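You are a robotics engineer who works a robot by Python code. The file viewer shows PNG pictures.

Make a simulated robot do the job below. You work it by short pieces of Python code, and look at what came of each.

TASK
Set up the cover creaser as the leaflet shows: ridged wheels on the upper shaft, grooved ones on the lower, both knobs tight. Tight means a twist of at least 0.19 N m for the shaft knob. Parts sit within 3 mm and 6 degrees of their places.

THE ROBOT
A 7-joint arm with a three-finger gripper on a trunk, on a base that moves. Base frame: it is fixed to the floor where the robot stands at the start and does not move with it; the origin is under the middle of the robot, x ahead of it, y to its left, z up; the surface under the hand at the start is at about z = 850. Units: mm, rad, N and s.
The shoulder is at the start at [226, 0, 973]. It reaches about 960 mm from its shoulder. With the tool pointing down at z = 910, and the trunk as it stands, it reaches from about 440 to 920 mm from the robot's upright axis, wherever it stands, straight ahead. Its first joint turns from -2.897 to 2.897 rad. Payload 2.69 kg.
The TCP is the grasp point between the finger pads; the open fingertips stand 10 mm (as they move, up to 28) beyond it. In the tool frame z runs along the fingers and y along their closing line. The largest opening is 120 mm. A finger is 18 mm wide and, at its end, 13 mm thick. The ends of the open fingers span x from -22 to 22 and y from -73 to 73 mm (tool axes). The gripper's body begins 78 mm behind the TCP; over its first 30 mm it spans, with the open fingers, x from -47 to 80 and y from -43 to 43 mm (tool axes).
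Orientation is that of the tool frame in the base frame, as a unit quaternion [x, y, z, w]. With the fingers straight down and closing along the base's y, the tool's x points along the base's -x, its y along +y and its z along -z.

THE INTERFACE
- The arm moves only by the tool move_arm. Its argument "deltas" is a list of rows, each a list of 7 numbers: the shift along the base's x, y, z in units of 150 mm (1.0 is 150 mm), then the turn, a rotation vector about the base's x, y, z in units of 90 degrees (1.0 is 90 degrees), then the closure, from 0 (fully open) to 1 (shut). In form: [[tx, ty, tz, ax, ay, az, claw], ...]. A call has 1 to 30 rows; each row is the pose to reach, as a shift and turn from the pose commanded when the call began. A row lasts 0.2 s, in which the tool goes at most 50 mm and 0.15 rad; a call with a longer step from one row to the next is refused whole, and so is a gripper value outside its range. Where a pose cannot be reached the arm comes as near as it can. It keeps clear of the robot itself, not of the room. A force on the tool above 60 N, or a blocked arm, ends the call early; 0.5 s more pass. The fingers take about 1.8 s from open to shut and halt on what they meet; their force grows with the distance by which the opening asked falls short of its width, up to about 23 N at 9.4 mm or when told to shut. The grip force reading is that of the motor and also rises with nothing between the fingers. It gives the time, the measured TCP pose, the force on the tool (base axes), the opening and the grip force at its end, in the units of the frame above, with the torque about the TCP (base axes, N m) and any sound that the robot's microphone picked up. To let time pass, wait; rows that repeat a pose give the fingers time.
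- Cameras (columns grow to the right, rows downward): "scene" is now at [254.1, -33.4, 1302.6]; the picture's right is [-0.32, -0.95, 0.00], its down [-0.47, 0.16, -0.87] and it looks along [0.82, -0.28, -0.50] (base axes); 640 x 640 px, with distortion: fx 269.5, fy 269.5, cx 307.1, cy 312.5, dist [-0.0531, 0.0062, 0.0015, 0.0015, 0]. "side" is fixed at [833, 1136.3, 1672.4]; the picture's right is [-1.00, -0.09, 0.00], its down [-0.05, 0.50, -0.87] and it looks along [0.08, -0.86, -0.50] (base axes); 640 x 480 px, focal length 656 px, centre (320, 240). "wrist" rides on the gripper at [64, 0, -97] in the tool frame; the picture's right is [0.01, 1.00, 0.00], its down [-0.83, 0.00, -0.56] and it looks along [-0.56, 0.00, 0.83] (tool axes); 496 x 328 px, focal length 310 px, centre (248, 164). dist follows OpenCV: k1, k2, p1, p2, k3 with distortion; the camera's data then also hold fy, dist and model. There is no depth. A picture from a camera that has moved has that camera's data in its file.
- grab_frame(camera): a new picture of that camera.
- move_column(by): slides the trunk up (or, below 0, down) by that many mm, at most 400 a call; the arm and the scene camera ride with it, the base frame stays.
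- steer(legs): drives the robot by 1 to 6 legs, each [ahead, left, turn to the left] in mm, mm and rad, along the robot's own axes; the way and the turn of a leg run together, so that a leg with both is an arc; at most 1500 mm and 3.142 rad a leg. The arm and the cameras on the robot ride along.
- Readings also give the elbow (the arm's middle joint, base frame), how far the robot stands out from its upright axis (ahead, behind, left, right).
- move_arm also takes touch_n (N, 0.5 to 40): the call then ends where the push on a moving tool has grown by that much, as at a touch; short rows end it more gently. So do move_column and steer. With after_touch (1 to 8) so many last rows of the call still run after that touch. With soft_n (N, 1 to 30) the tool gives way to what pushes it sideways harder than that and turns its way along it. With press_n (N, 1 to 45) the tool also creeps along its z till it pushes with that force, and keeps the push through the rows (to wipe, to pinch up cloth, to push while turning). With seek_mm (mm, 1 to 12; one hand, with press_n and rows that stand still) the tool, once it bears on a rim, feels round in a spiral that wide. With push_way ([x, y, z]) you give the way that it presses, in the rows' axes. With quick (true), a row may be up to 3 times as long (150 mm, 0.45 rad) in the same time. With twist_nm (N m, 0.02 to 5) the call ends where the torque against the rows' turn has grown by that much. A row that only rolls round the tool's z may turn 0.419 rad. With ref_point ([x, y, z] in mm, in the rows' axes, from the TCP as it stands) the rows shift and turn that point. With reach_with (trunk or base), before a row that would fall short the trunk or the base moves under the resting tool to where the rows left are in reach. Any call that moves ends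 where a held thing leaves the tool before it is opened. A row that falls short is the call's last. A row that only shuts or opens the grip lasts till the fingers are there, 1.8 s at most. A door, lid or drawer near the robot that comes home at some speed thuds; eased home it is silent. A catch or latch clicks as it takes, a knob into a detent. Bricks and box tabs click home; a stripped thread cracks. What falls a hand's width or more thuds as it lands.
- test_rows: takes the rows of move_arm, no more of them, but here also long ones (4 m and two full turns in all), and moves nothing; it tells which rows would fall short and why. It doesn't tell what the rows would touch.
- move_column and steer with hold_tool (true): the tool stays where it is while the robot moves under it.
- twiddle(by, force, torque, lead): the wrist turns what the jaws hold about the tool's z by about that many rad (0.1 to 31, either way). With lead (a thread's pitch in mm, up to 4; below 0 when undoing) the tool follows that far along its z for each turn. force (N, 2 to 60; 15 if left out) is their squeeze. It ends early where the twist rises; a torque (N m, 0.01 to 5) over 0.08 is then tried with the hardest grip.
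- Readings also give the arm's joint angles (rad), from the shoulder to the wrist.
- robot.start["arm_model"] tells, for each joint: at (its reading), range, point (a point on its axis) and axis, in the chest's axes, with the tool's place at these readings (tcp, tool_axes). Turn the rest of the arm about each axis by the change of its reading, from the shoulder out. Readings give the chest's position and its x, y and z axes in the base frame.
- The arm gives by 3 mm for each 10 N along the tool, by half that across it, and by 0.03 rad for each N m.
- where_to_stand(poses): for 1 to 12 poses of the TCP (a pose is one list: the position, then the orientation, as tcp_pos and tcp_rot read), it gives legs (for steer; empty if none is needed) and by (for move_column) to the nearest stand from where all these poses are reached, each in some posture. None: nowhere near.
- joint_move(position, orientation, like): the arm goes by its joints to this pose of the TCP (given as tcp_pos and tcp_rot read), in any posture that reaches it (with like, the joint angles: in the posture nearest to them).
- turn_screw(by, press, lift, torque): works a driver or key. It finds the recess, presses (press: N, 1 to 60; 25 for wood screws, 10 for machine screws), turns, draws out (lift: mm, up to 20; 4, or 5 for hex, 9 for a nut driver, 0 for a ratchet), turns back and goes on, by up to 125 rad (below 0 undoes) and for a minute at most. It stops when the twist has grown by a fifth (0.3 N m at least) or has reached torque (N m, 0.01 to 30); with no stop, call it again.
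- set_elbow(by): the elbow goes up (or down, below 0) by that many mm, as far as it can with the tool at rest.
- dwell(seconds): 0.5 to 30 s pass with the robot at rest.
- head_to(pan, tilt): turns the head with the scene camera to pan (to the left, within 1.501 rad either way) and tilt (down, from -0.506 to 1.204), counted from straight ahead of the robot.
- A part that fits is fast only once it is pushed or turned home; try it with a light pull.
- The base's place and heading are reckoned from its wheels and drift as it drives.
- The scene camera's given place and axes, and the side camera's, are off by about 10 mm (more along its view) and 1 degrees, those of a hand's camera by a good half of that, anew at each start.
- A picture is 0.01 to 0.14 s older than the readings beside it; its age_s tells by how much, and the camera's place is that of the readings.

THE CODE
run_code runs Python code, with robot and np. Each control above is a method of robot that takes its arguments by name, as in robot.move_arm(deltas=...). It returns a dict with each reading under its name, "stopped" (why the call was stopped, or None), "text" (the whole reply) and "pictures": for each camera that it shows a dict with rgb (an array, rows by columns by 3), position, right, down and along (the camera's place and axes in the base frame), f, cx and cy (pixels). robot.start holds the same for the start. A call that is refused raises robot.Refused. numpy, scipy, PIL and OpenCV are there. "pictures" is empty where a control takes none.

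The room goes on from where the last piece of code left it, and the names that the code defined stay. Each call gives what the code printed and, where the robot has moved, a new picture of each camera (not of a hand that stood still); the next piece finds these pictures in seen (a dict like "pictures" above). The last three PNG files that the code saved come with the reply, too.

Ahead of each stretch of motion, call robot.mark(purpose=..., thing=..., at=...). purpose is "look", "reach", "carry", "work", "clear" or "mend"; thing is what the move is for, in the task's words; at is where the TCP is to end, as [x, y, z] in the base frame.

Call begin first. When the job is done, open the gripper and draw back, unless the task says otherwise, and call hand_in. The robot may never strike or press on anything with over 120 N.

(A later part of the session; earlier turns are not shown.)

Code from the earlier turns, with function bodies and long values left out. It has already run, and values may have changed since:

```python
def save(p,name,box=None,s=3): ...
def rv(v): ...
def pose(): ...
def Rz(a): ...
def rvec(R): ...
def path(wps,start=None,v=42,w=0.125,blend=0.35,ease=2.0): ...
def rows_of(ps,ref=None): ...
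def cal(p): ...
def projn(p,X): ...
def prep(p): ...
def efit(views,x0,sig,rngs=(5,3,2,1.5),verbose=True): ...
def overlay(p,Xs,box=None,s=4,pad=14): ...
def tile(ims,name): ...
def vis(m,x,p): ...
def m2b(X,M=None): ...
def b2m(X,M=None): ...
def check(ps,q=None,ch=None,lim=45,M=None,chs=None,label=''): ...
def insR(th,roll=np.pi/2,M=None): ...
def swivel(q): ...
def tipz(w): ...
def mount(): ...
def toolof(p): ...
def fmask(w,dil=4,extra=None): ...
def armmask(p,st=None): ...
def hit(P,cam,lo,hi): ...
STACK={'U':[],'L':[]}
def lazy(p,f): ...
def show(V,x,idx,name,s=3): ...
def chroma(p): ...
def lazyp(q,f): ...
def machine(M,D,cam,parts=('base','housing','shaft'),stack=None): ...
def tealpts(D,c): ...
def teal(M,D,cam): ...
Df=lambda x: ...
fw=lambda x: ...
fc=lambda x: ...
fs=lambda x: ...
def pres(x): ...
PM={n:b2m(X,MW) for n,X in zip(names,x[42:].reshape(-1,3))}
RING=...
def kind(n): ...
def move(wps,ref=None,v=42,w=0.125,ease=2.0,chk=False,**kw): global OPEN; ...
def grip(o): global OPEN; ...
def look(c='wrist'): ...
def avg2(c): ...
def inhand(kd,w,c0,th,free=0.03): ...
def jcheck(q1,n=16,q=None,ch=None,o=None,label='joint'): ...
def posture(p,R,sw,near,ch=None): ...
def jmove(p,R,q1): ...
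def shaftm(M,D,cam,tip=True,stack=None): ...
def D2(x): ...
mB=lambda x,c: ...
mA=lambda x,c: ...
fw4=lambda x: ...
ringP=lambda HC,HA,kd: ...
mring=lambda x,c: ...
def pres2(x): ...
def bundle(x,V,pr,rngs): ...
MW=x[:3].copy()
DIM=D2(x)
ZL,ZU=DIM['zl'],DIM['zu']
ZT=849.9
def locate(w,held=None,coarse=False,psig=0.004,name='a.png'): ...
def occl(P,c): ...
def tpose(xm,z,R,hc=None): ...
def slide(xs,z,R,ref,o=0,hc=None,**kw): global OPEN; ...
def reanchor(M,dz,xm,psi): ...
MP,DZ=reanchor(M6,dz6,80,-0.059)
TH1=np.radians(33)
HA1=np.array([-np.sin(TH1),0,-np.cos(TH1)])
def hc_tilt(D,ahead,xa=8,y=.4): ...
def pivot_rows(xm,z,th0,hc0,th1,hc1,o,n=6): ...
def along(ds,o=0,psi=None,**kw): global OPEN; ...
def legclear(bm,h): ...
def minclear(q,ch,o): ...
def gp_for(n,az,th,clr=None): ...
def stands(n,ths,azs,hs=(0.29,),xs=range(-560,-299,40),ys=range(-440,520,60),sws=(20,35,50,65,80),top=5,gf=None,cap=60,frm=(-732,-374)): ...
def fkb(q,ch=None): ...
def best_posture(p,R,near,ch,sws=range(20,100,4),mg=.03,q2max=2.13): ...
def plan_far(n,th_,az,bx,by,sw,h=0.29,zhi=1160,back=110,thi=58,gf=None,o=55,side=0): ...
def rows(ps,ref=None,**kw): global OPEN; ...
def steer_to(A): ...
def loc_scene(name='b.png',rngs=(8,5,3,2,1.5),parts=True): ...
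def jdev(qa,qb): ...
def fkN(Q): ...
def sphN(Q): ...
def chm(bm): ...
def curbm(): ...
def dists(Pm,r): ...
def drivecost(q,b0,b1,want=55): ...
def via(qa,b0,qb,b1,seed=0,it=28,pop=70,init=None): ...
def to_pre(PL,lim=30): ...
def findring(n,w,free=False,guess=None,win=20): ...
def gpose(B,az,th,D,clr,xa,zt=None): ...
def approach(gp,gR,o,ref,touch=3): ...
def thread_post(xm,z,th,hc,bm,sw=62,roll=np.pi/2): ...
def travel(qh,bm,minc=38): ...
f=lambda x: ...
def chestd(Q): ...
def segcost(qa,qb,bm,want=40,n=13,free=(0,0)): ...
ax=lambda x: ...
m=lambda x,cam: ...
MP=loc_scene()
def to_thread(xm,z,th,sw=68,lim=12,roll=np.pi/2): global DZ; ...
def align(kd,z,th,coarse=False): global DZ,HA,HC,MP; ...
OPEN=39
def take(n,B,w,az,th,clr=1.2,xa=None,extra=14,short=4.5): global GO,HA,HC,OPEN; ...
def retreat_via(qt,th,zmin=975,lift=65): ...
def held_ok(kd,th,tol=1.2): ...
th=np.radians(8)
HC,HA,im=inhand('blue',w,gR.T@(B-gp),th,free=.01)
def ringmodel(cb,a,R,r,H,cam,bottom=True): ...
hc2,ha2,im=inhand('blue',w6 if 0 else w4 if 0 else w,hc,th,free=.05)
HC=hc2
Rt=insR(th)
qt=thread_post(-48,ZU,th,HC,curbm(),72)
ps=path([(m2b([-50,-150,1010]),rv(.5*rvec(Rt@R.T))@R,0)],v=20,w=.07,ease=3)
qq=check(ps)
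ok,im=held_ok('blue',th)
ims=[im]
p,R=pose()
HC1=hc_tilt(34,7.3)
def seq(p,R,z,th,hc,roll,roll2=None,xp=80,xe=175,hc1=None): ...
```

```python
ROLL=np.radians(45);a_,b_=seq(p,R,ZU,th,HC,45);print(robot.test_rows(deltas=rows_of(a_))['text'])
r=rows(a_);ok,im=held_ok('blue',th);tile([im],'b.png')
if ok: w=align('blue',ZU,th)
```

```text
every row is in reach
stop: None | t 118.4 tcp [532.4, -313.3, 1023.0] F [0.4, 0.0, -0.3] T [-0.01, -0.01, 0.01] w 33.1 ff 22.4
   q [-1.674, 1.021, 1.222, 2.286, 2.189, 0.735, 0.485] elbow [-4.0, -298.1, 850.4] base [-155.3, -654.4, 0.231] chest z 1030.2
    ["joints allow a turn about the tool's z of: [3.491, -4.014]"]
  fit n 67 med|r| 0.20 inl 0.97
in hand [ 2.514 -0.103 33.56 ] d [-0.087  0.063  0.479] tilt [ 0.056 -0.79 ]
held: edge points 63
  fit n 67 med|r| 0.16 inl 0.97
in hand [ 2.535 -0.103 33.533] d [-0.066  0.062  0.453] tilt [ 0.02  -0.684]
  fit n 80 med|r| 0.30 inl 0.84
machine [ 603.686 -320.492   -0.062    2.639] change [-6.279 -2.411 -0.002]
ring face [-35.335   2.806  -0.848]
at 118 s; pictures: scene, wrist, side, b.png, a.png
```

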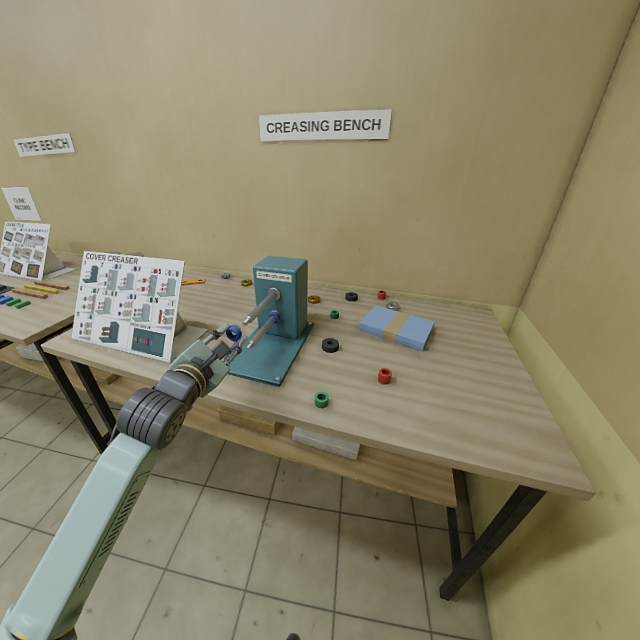

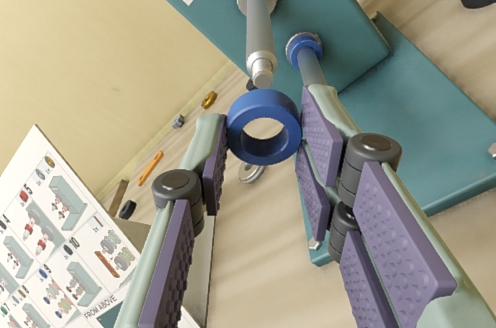

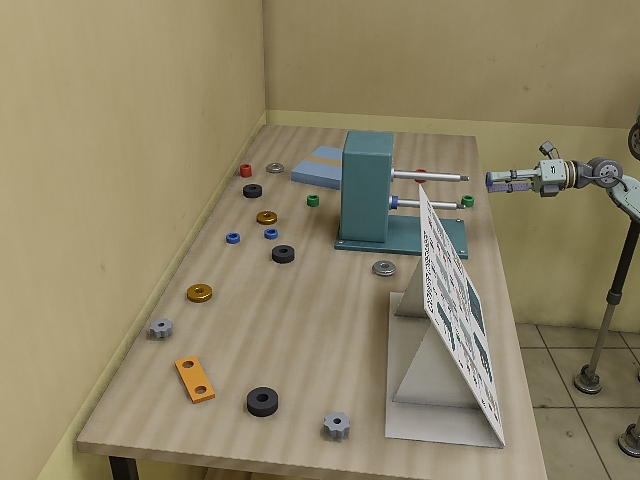

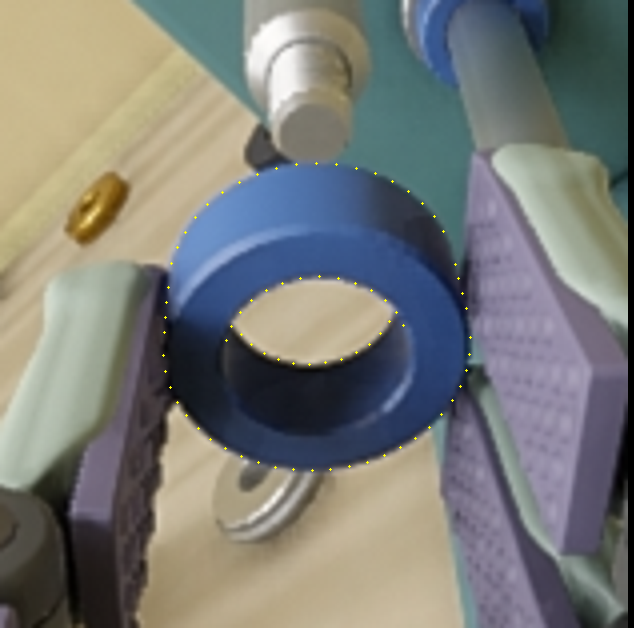

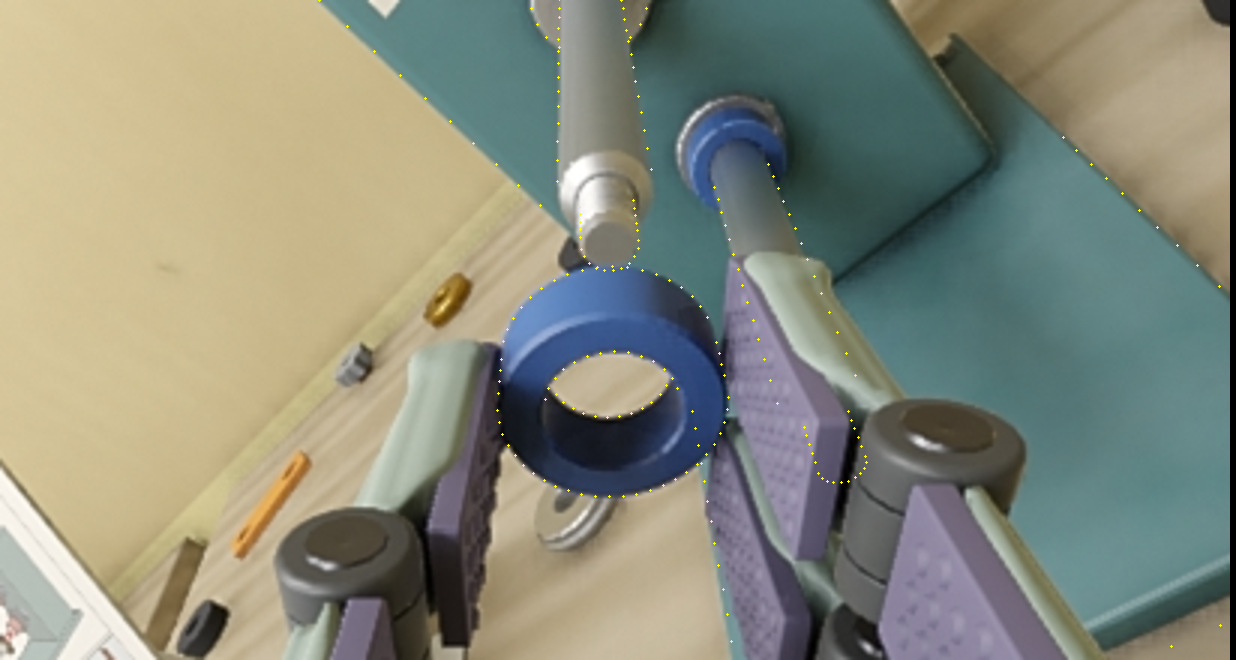

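```python
R0=insR(th,ROLL)
def to_stub(w,z,R,xm=10,touch=3):
    ref=toolof(w);x0=b2m(ref[0]+ref[1]@HC)[0]
    ps=path([(tpose(min(x0+22,-8),z,R),R,OPEN),(tpose(xm,z,R),R,OPEN)],start=(*ref,OPEN),v=10,ease=1.5);return rows(ps,ref,touch_n=touch)
r=to_stub(w,ZU,R0);w=align('blue',ZU,th)
```

```text
stop: None | t 120.9 tcp [578.1, -319.6, 1023.7] F [0.1, -0.1, 0.4] T [-0.02, 0.01, -0.01] w 33.1 ff 23.0
   q [-1.536, 1.037, 1.206, 2.196, 2.269, 0.728, 0.443] elbow [37.3, -287.8, 861.1] base [-155.3, -654.4, 0.231] chest z 1031.3
    ["joints allow a turn about the tool's z of: [3.491, -4.014]"]
  fit n 68 med|r| 0.18 inl 0.88
in hand [ 2.537 -0.088 33.545] d [0.002 0.015 0.011] tilt [-0.118 -0.445]
  fit n 66 med|r| 0.31 inl 0.91
machine [ 601.928 -320.27    -0.07     2.238] change [-1.758  0.221 -0.008]
ring face [10.76  -0.688 -0.458]
at 121 s; pictures: scene, wrist, side, a.png
```

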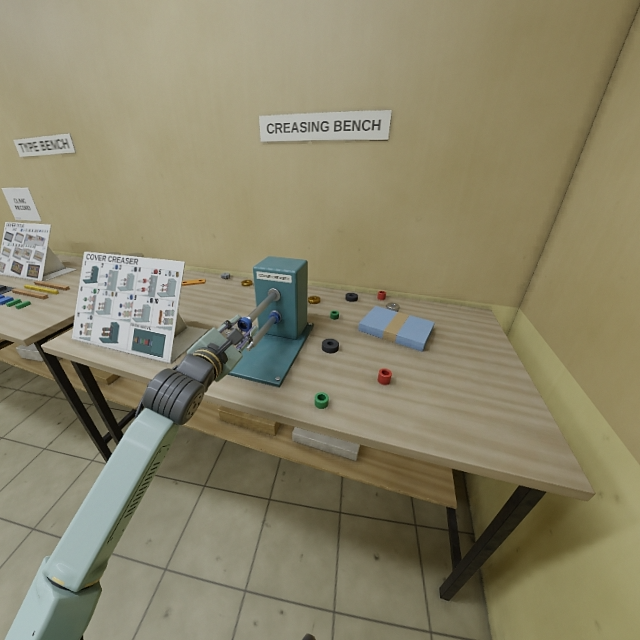

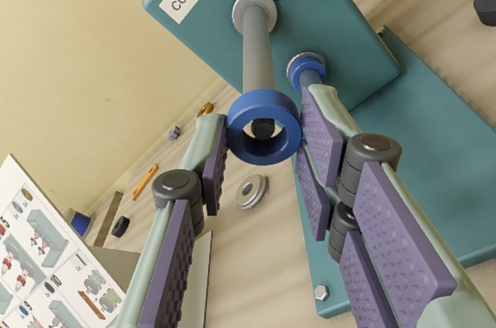

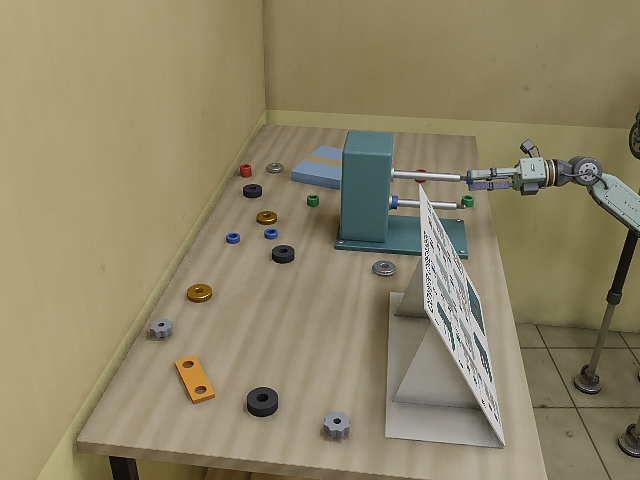

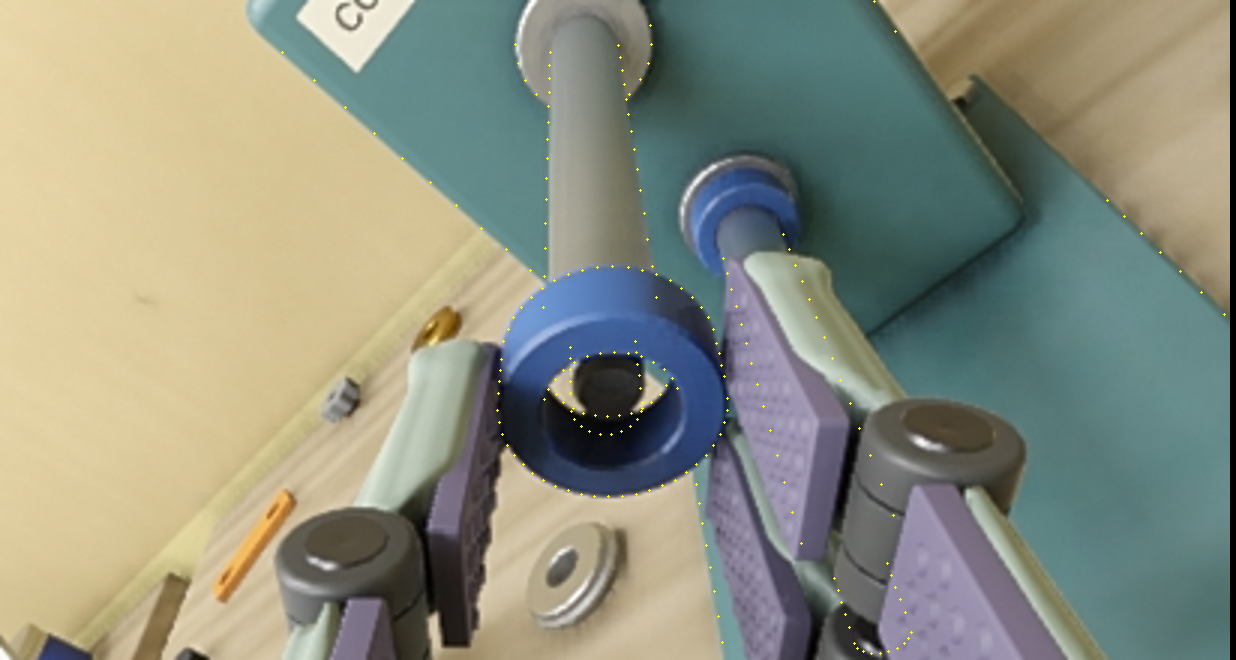

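```python
def xcheck(kd,z,w,name='b.png'):
    s=prep(cal(look('side')));c=prep(cal(look('scene')));tp,tR=toolof(w);R_,r_,H_=RING[kd];ims=[]
    for p,M,dz in ((s,MW,0),(c,MP,0)):
        Pm=b2m(tp+tR@HC)-[0,0,DZ];am=Rz(-MP[2])@tR@HA
        X,T,v=ringmodel(m2b(Pm,M),Rz(M[2])@am,R_,r_,H_,p['position']);Xs,_,vs=shaftm(M,DIM,p['position'],stack=STACK)
        uv=projn(p,m2b([[0,0,z]],M))[0].astype(int);ims.append(overlay(p,[X[v],Xs[vs]],box=(uv[0]-35,uv[1]-25,uv[0]+35,uv[1]+45),s=10))
    tile(ims,name)
xcheck('blue',ZU,w);save(w,'a.png',(200,0,340,180),7)
```

```text
at 121 s; pictures: b.png, a.png
```

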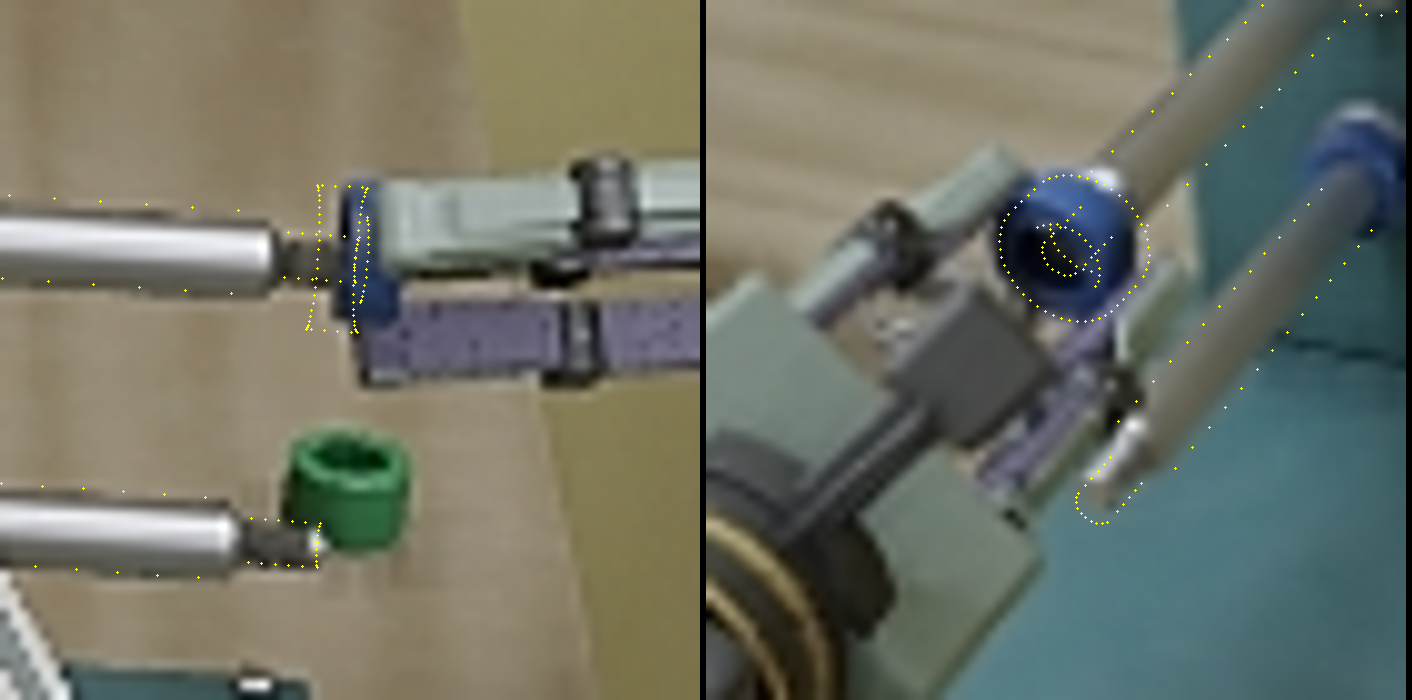

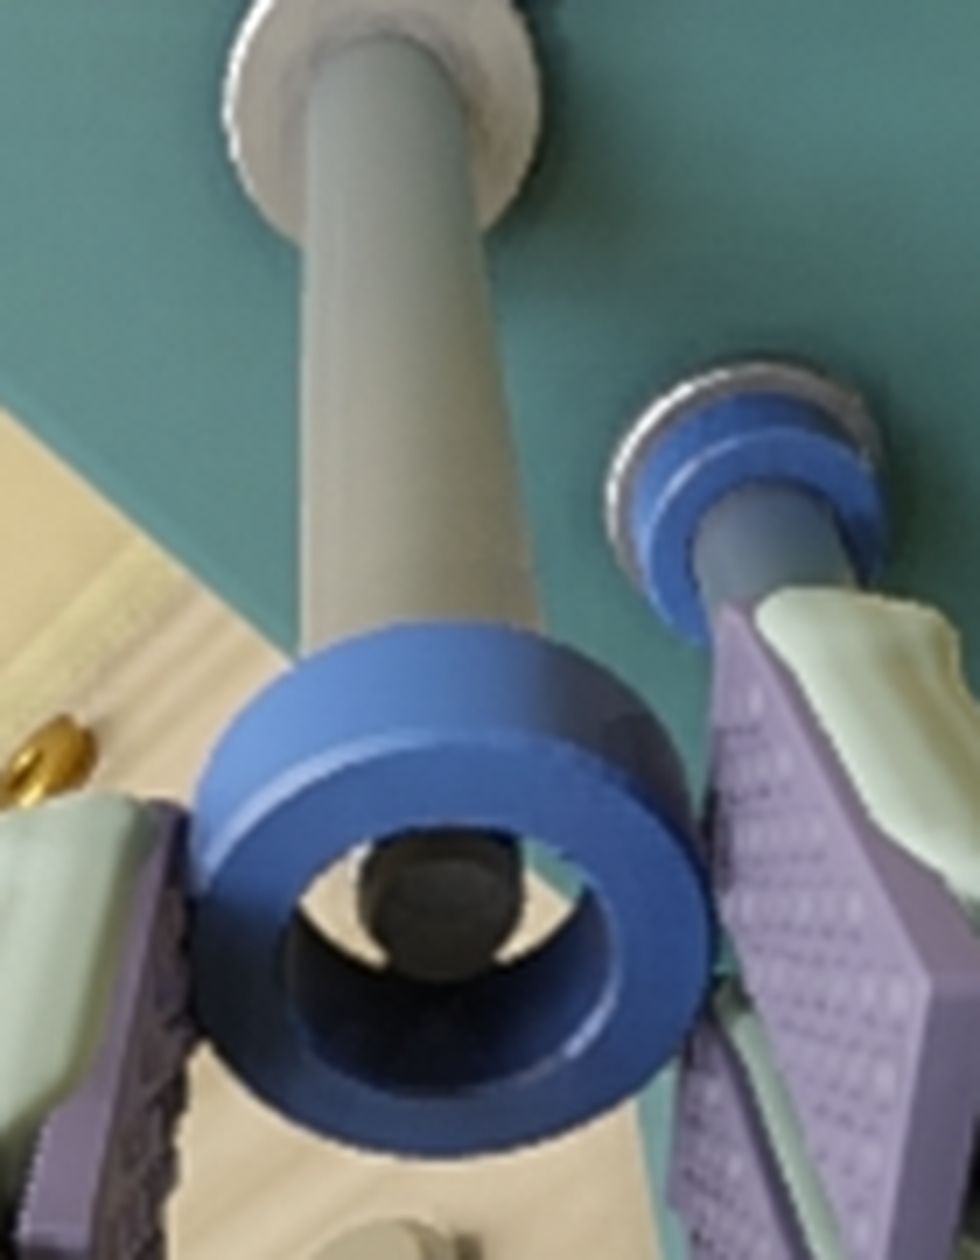

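```python
def locate(w,held=None,M0=None,dz0=1.0,sp=1.0,psig=0.002,name='a.png',rngs=(5,3,2,1.5)):
    k=fmask(w['width'],4,None if held is None else ringP(HC,HA,held));pg=prep(cal(w));M0=MP if M0 is None else M0
    def sm(x,c):
        X,T,v=shaftm(x[:3],DIM,c,stack=STACK);return X+[0,0,x[3]],T,v
    x,ms=efit([(pg,sm,k)],np.r_[M0,dz0],[sp*.35,sp*.35,psig*.35,sp*.35],rngs)
    np.set_printoptions(precision=3);print('machine',x,'change',x[:3]-M0)
    Xs=[vis(sm,x,pg)]
    if held: tp,tR=toolof(w);Xs.append(vis(lambda x,c:ringmodel(tp+tR@HC,tR@HA,*RING[held],c),None,pg))
    tile([overlay(pg,Xs,box=(60,0,470,220),s=3)],name);return x[:3],x[3]
MREF=np.array([609.7,-317.7,-0.059]);M,dz=locate(w,'blue',MREF,sp=1.5);tp,tR=toolof(w);print('ring face',b2m(tp+tR@HC,M)-[0,0,ZU+dz]);MP,DZ=M,dz;xcheck('blue',ZU,w)
```

```text
fit n 35 med|r| 0.26 inl 0.83
machine [ 609.403 -319.78    -0.06    -0.172] change [-0.297 -2.08  -0.001]
ring face [ 3.32  -1.729  1.953]
at 121 s; pictures: a.png, b.png
```

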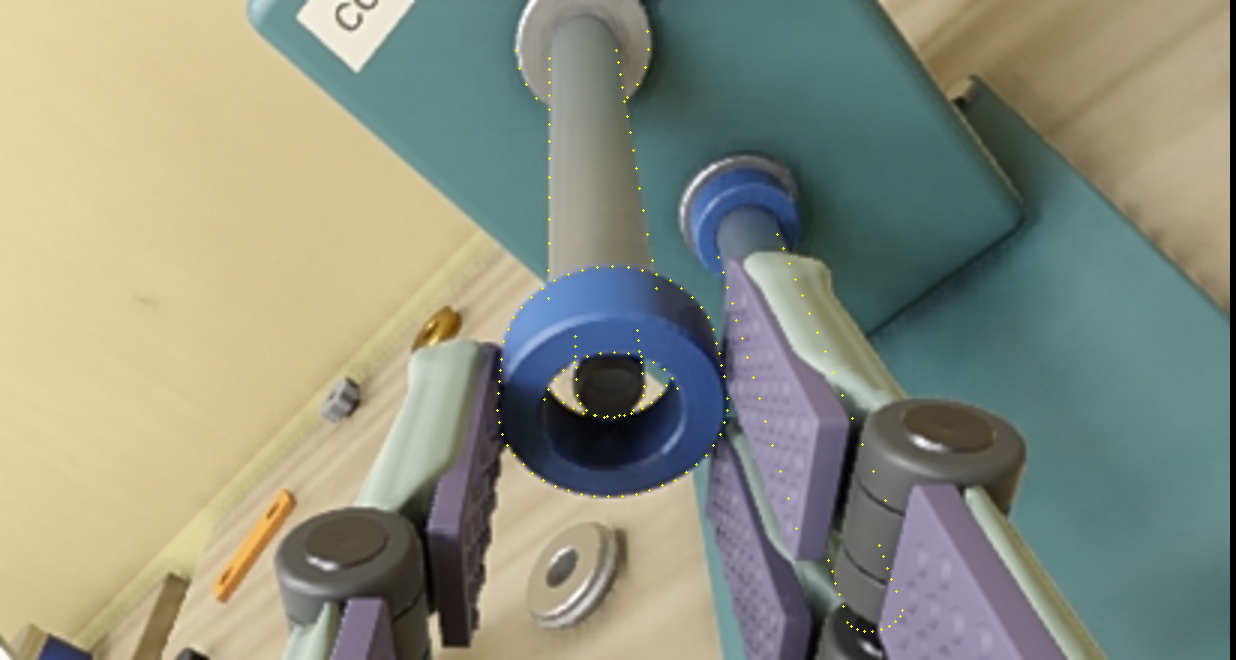

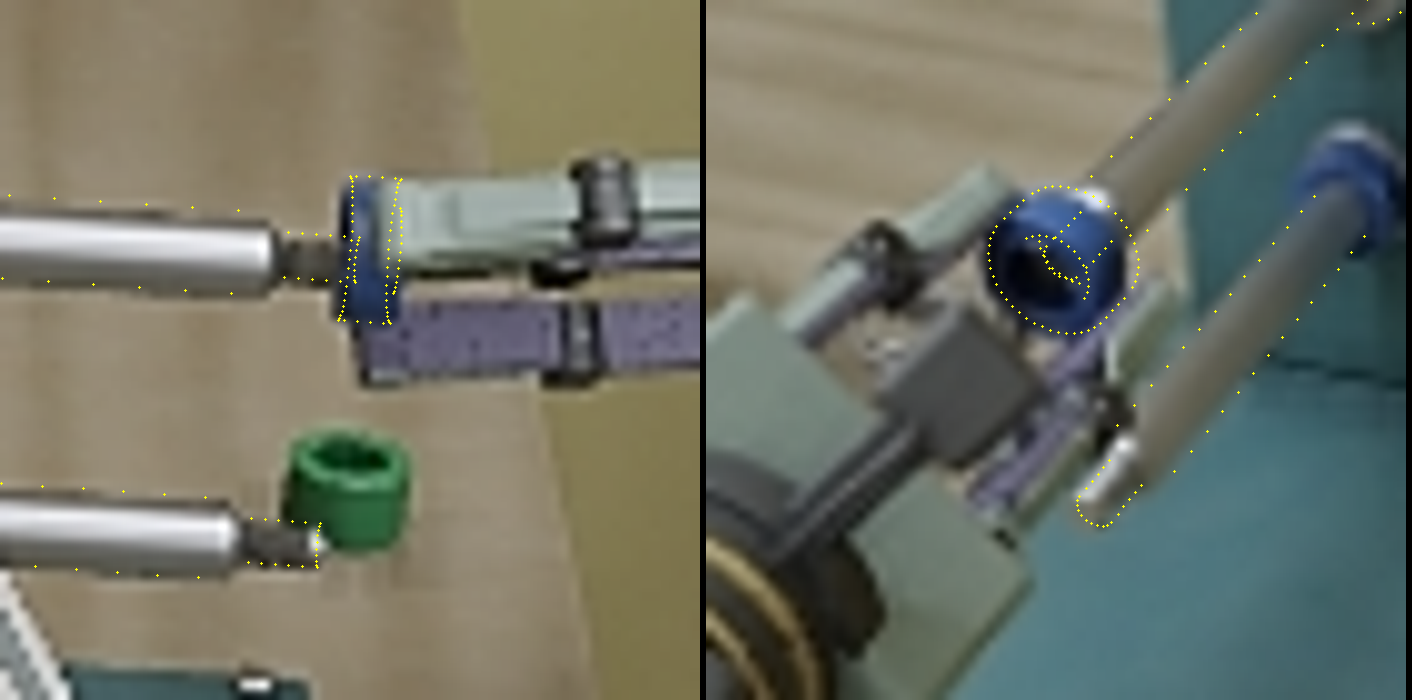

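```python
MP=MP+np.array([-.5,-.2,0]);DZ=DZ+.2;R0=insR(th,ROLL)
robot.mark(purpose="carry",thing="second blue spacer",at=tpose(80,ZU,R0).tolist())
r=slide([6,10,14,16,18,20,22,24,27,31,36,41,46,51,56,61,66,71,76,79,80],ZU,R0,toolof(w),touch_n=6)
w6=look();M6,dz6=locate(w6,'blue',dz0=DZ);tp,tR=toolof(w6);print('ring face',b2m(tp+tR@HC,M6)-[0,0,ZU+dz6],'old',b2m(tp+tR@HC)-[0,0,ZU+DZ])
```

```text
stop: None | t 125.4 tcp [655.3, -322.2, 1021.2] F [-1.5, 1.4, -2.4] T [0.01, 0.11, 0.04] w 33.1 ff 22.4
   q [-1.311, 1.066, 1.164, 2.012, 2.402, 0.709, 0.379] elbow [108.9, -282.7, 869.4] base [-155.3, -654.4, 0.231] chest z 1030.5
    ["joints allow a turn about the tool's z of: [3.491, -4.189]"]
  fit n 30 med|r| 0.95 inl 0.33
machine [ 608.788 -319.063   -0.059    0.634] change [-0.115  0.917  0.001]
ring face [79.218  1.169  0.557] old [79.047  2.173  1.163]
at 125 s; pictures: scene, wrist, side, a.png
```

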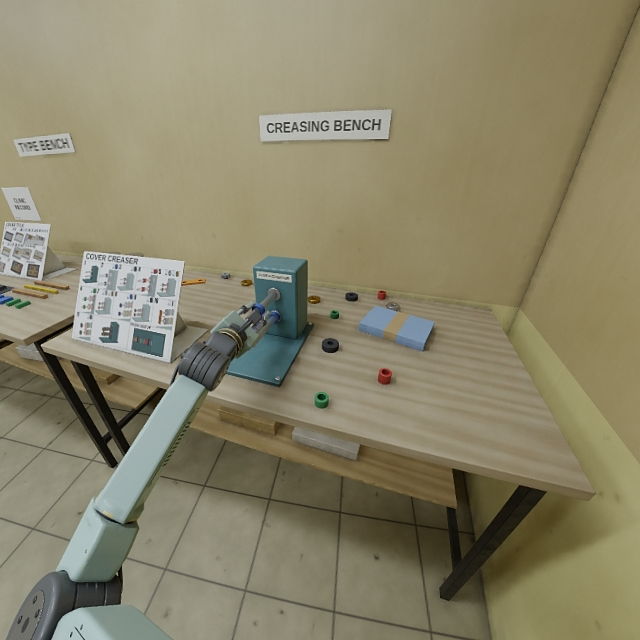

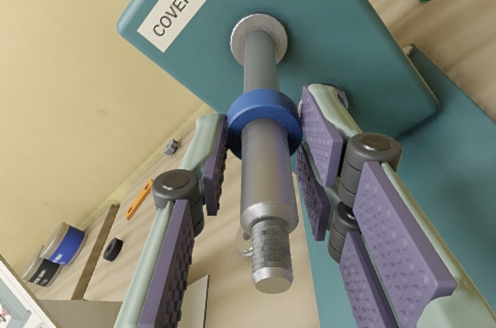

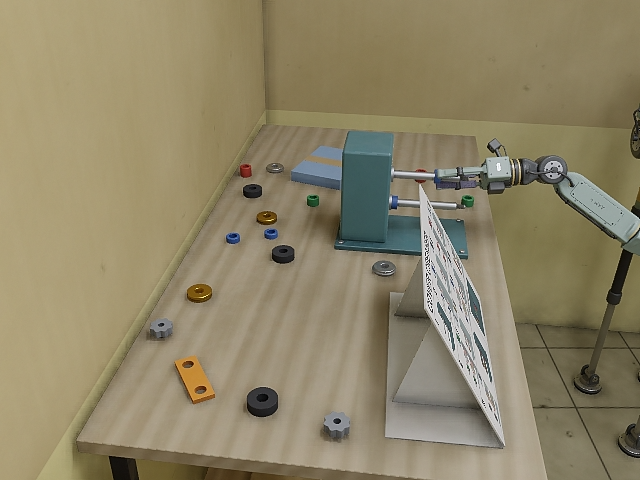

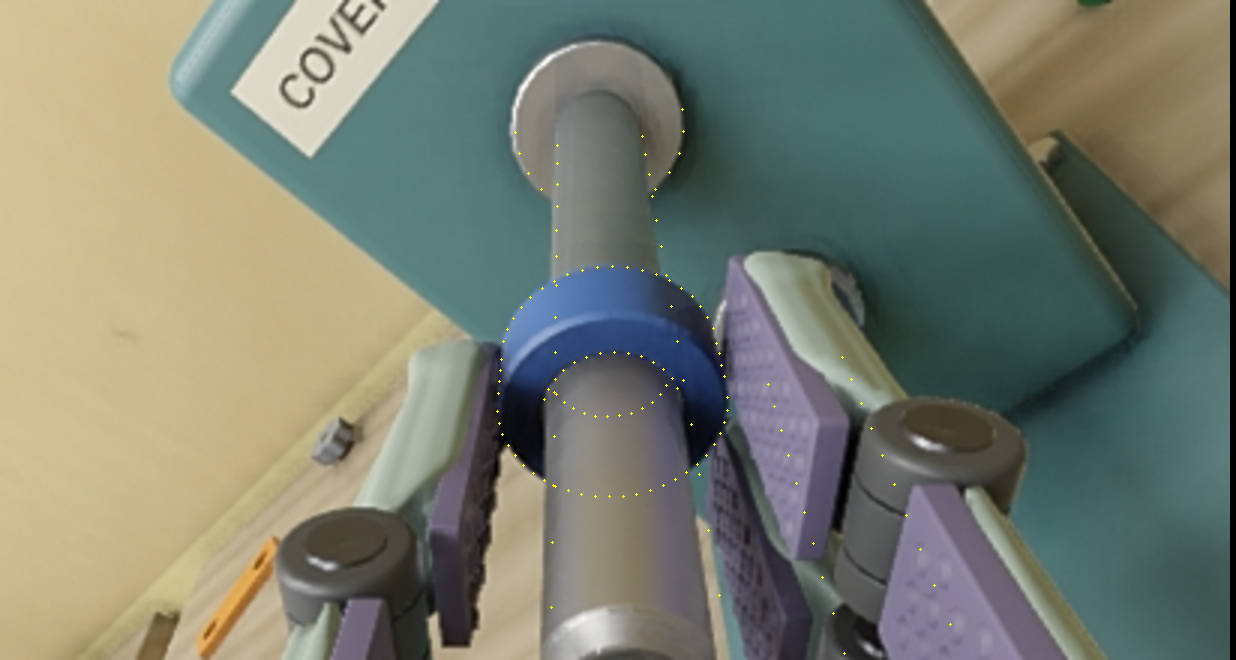

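```python
def home(kd,th,roll,dist,ahead,xa=8,gap=10,roll2=None,touch=5):
    """ring is on the shaft in the hand: swing to 33 deg about it, pinch, slide on by about dist till it touches"""
    global HC,HA,OPEN
    D=2*RING[kd][0];tp,tR=pose();F=tp+tR@HC;hc1=hc_tilt(D,ahead,xa,HC[1]);o=D+gap;roll2=roll if roll2 is None else roll2;ps=[(tp,tR,o)];E=tR@insR(th,roll).T
    n=6
    for u in (1-np.cos(np.linspace(0,np.pi,n+1)[1:]))/2:
        R=rv((1-u)*rvec(E))@insR(th+u*(TH1-th),roll+u*(roll2-roll));ps.append((F-R@(HC+u*(hc1-HC)),R,o))
    ps.append((ps[-1][0],ps[-1][1],0));r=rows(ps,(tp,tR));HC,HA=hc1,HA1
    assert not r['stopped'] and abs(r['width']-D)<2.5
    return push(dist,touch)
def push(dist,touch=5,o=None,over=4.5):
    ds=[2.]+list(np.linspace(6,dist-7,max(2,int(np.ceil((dist-13)/5))+1)))+list(np.arange(dist-5,dist+over+.1,1.6)) if dist>16 else list(np.arange(2,dist+over+.1,1.6))
    p0=pose()[0];r=along(ds,o=OPEN if o is None else o,touch_n=touch);print('slid %.1f of %.1f'%((pose()[0]-p0)@Rz(MP[2])@[1,0,0],dist));return r
robot.mark(purpose="work",thing="second blue spacer",at=tpose(175,ZU,insR(TH1,ROLL),HC1).tolist())
r=home('blue',th,ROLL,95.5,7.3);w=look();save(w,'a.png',(100,0,420,200),4);save(look('side'),'b.png',(360,130,520,240),7)
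```

```text
stop: None | t 128.2 tcp [651.9, -328.2, 1026.7] F [0.1, 0.6, -0.1] T [-0.01, 0.0, 0.02] w 33.1 ff 22.7
   q [-1.131, 1.257, 1.101, 2.033, 2.545, 1.304, 0.086] elbow [170.8, -270.7, 935.4] base [-155.3, -654.4, 0.231] chest z 1030.6
    ["joints allow a turn about the tool's z of: [2.443, -3.665]"]
stop: stopped in row 25: the force on the tool changed by as much as was asked; the commanded pose now lies on the row's line, as far along as the tool got | t 133.7 tcp [747.2, -333.4, 1026.1] F [-0.1, 0.5, -0.4] T [-0.02, 0.01, 0.01] w 33.1 ff 22.8
   q [-0.911, 1.325, 1.108, 1.726, 2.597, 1.201, 0.087] elbow [240.9, -295.4, 957.1] base [-155.3, -654.4, 0.231] chest z 1030.6
    ["joints allow a turn about the tool's z of: [3.665, -3.491]", "stopped in row 25: the force on the tool changed by as much as was asked; the commanded pose now lies on the row's line, as far along as the tool got"]
slid 95.4 of 95.5
at 134 s; pictures: scene, wrist, side, a.png, b.png
```

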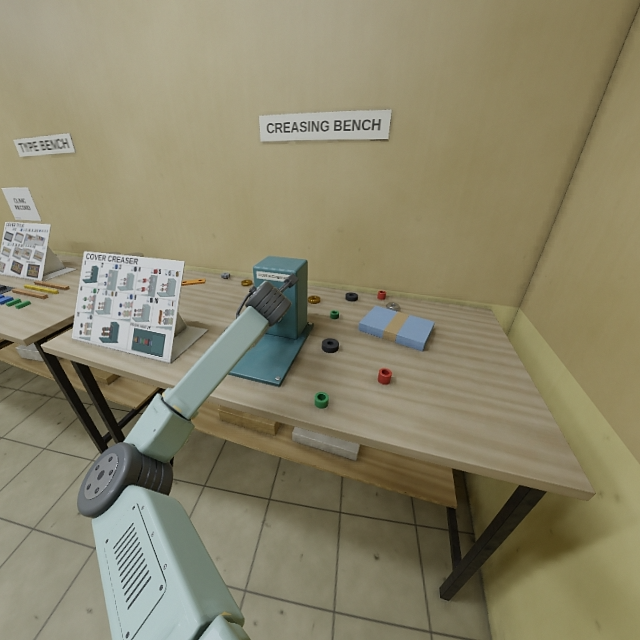

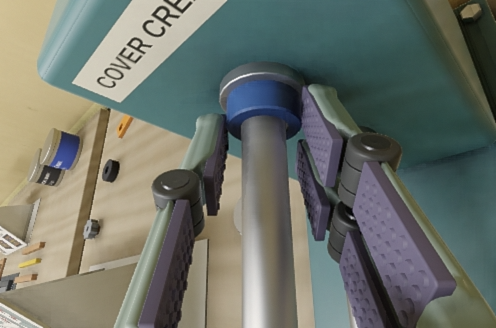

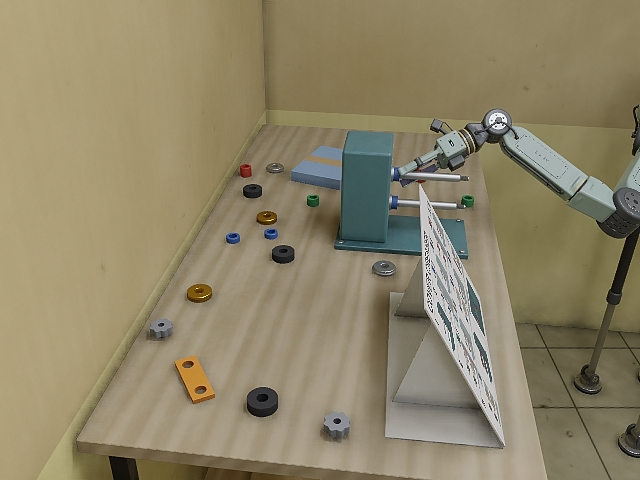

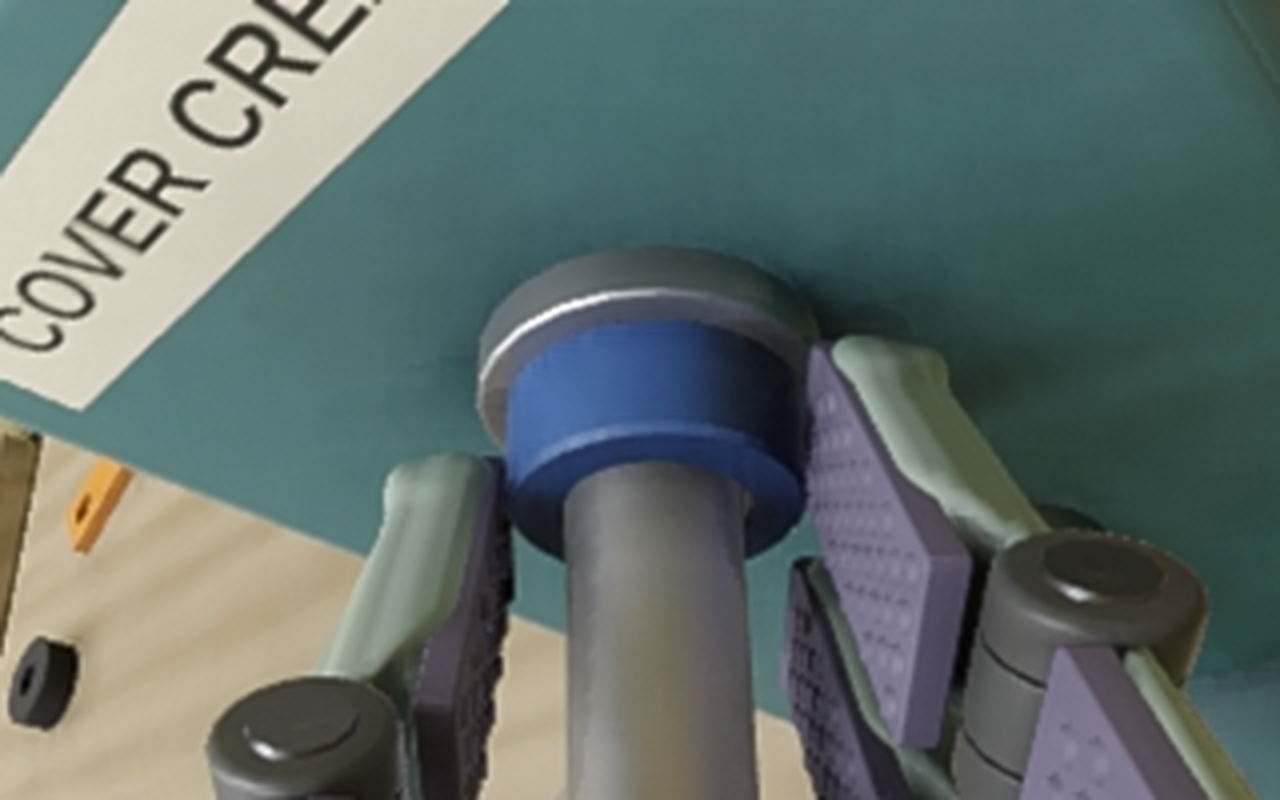

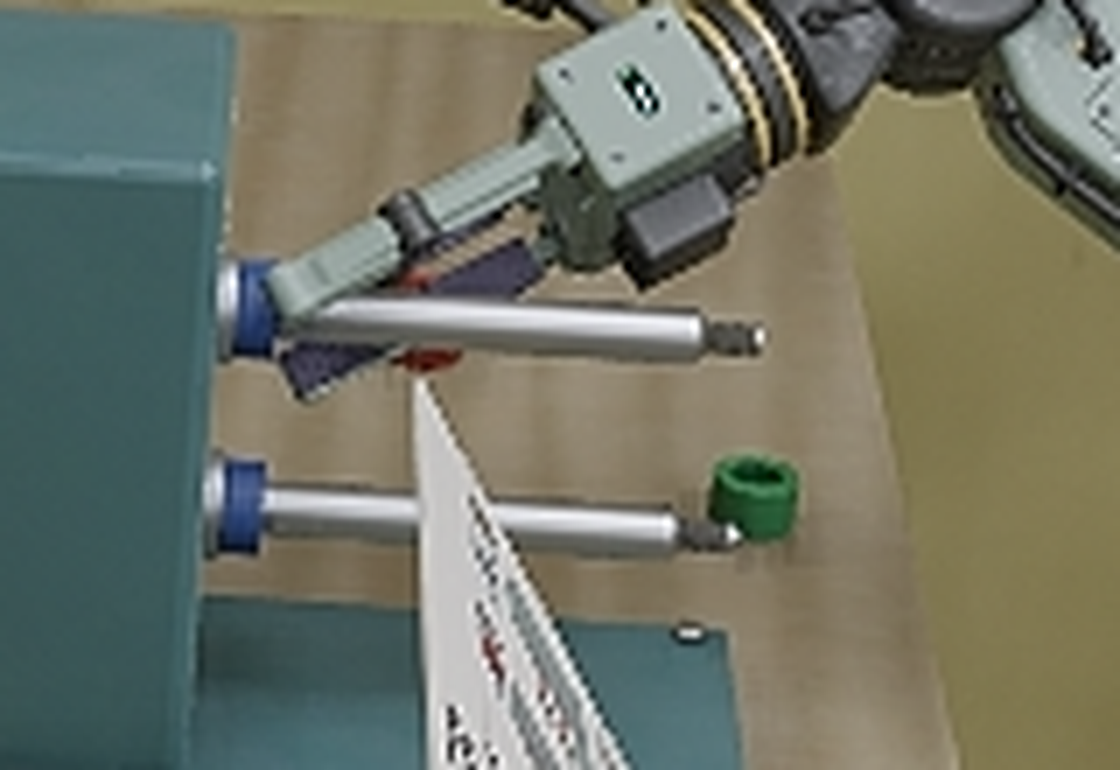

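```python
STACK['U'].append((14,17));RING['black']=(26.2,10.1,18);RING['red']=(16.95,10.1,28);RING['green']=(16.95,10.1,20)
TH=np.radians(8);p,R=pose();az=MP[2]+np.radians(70)
gp,gR=gpose(m2b(PM['black1']),az,TH,52,1.5,.7);pre=gp-58*gR[:,2]
ps=[(p,R,46)]+path([(p-55*R[:,2],R,52),(m2b([100,-140,1050]),rv(.5*rvec(gR@R.T))@R,66),(pre,gR,74)],start=(p,R,46));q=check(ps,lim=35);check(path([(gp,gR,68)],start=ps[-1]),q,lim=35);print(robot.test_rows(deltas=rows_of(ps))['text'])
```

```text
n 19 err 0.0 q [-0.    1.75  1.42  0.31  1.8   1.74  1.93] margin [1.88 0.42 1.15 0.28 0.26 0.26 1.08] maxstep 0.25 elbow [ 420. -555. 1099.] {('shaftU', 'box'): (7, 0), ('shaftU', 'knuckle'): (27, 2)}
 n 3 err 0.0 q [-0.09  1.66  1.42  0.46  1.8   1.68  1.85] margin [2.77 0.44 1.14 0.34 1.06 0.28 1.1 ] maxstep 0.07 elbow [ 419. -525. 1067.] {}
every row is in reach
at 134 s; pictures: scene, wrist, side
```

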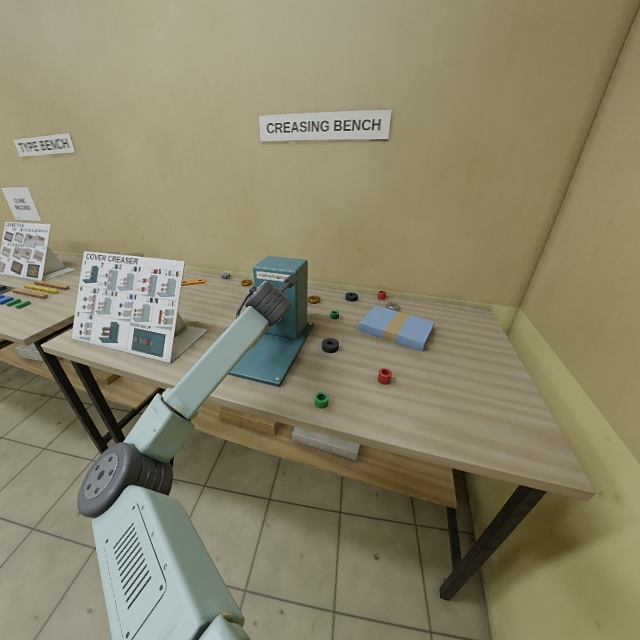

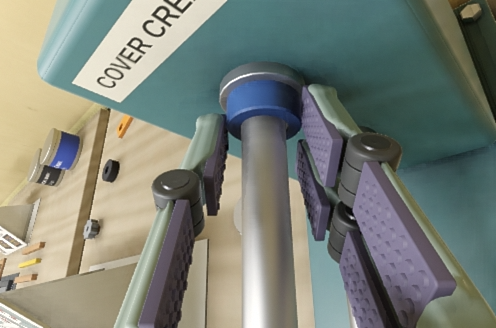

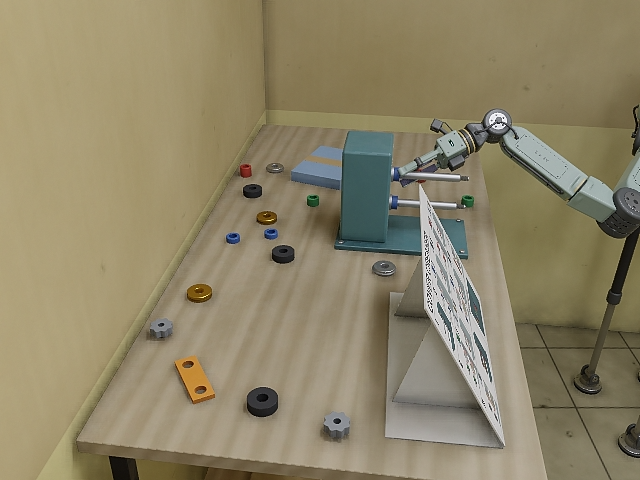

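```python
TH=np.radians(10);az=MP[2]+np.radians(35)
gp,gR=gpose(m2b(PM['black1']),az,TH,52,1.5,1);pre=gp-58*gR[:,2]
ps=[(p,R,46)]+path([(p-55*R[:,2],R,52),(m2b([100,-140,1050]),rv(.5*rvec(gR@R.T))@R,66),(pre,gR,74)],start=(p,R,46));q=check(ps,lim=35);q=check(path([(gp,gR,68)],start=ps[-1]),q,lim=35)
def carry_path(p,R,z,th,hc,roll,vy=-170,lift=50,xm=-45,v=24,w=.085,vz=None,rollpath=None):
    Rt=insR(th,roll);pt=tpose(xm,z,Rt,hc);pm=b2m(p);d=rvec(Rt@R.T)
    v1=m2b([pm[0]-25,pm[1],pm[2]+lift]);v2=m2b([-55,min(vy,-90),max(z+10,975) if vz is None else vz])
    return path([(v1,rv(.05*d)@R,0),(v2,rv(.62*d)@R,0),(pt,Rt,0)],start=(p,R,0),v=v,w=w,ease=2.5)
hc=gR.T@(np.r_[m2b(PM['black1'])[:2],ZT]-gp)
for roll,roll2 in ((90,45),(75,45),(45,45)):
    c_=carry_path(gp,gR,ZU,TH,hc,np.radians(roll),vy=-130);q1=check(c_,q,lim=30,label='carry %d'%roll);a_,b_=seq(c_[-1][0],c_[-1][1],ZU,TH,hc,roll,roll2,xe=161,hc1=hc_tilt(52,3));check(b_,q1,lim=20,label='   thread')
```

```text
n 23 err 0.0 q [-0.25  1.73  1.43  0.76  1.69  1.67  2.32] margin [1.87 0.43 1.14 0.67 0.26 0.34 0.68] maxstep 0.14 elbow [ 398. -470. 1094.] {('shaftU', 'box'): (7, 0), ('shaftU', 'knuckle'): (26, 2)}
 n 3 err 0.0 q [-0.26  1.66  1.46  0.76  1.72  1.59  2.32] margin [2.6  0.45 1.1  0.73 1.14 0.36 0.68] maxstep 0.04 elbow [ 401. -467. 1065.] {}
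carry 90 n 25 err 0.1 q [-1.63  0.78  1.18  2.34  2.38  0.79  1.33] margin [1.23 0.47 1.11 0.19 0.49 0.4  0.7 ] maxstep 0.16 elbow [  24. -344.  783.] {}
   thread n 22 err 0.0 q [-0.73  1.05  0.76  1.76  2.79  1.35  0.38] margin [1.25 1.11 1.39 0.24 0.07 0.55 1.68] maxstep 0.08 elbow [ 275. -352.  874.] {('shaftU', 'knuckle'): (4, 4), ('shaftU', 'box'): (6, 19)}
carry 75 n 27 err 0.1 q [-1.59  0.77  1.12  2.34  2.34  0.87  1.1 ] margin [1.27 0.47 1.11 0.21 0.53 0.4  0.7 ] maxstep 0.15 elbow [  35. -343.  783.] {}
   thread n 19 err 0.0 q [-0.77  1.09  0.83  1.76  2.75  1.33  0.33] margin [1.29 1.07 1.45 0.24 0.11 0.57 1.91] maxstep 0.08 elbow [ 268. -339.  886.] {('shaftU', 'knuckle'): (4, 4), ('shaftU', 'box'): (6, 16)}
carry 45 n 30 err 0.1 q [-1.53  0.79  1.02  2.31  2.22  0.98  0.64] margin [1.33 0.47 1.11 0.26 0.65 0.39 0.7 ] maxstep 0.12 elbow [  47. -333.  791.] {}
   thread n 16 err 0.1 q [-0.86  1.19  0.97  1.76  2.68  1.28  0.21] margin [1.35 0.97 1.55 0.27 0.18 0.64 2.37] maxstep 0.10 elbow [ 252. -314.  915.] {('shaftU', 'knuckle'): (5, 4), ('shaftU', 'box'): (6, 13)}
at 134 s; pictures: none, as the robot has not moved
```

```python
robot.mark(purpose="reach",thing="black roller",at=gp.tolist())
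r=rows(ps);w=look();B,im=findring('black1',w,True);tile([im],'a.png')
```

```text
stop: None | t 139.0 tcp [781.0, -517.5, 940.1] F [0.2, -0.4, 0.4] T [0.0, -0.01, -0.02] w 73.9 ff 0.2
   q [-0.246, 1.738, 1.433, 0.749, 1.682, 1.667, 2.328] elbow [395.8, -470.5, 1093.7] base [-155.3, -654.4, 0.231] chest z 1030.6
    ["joints allow a turn about the tool's z of: [0.524, -5.411]"]
  fit n 78 med|r| 0.10 inl 0.99
black1 at [ 792.94 -506.09   26.92    9.86   17.6   849.9 ] shift [0.95 1.55]
at 139 s; pictures: scene, wrist, side, a.png
```

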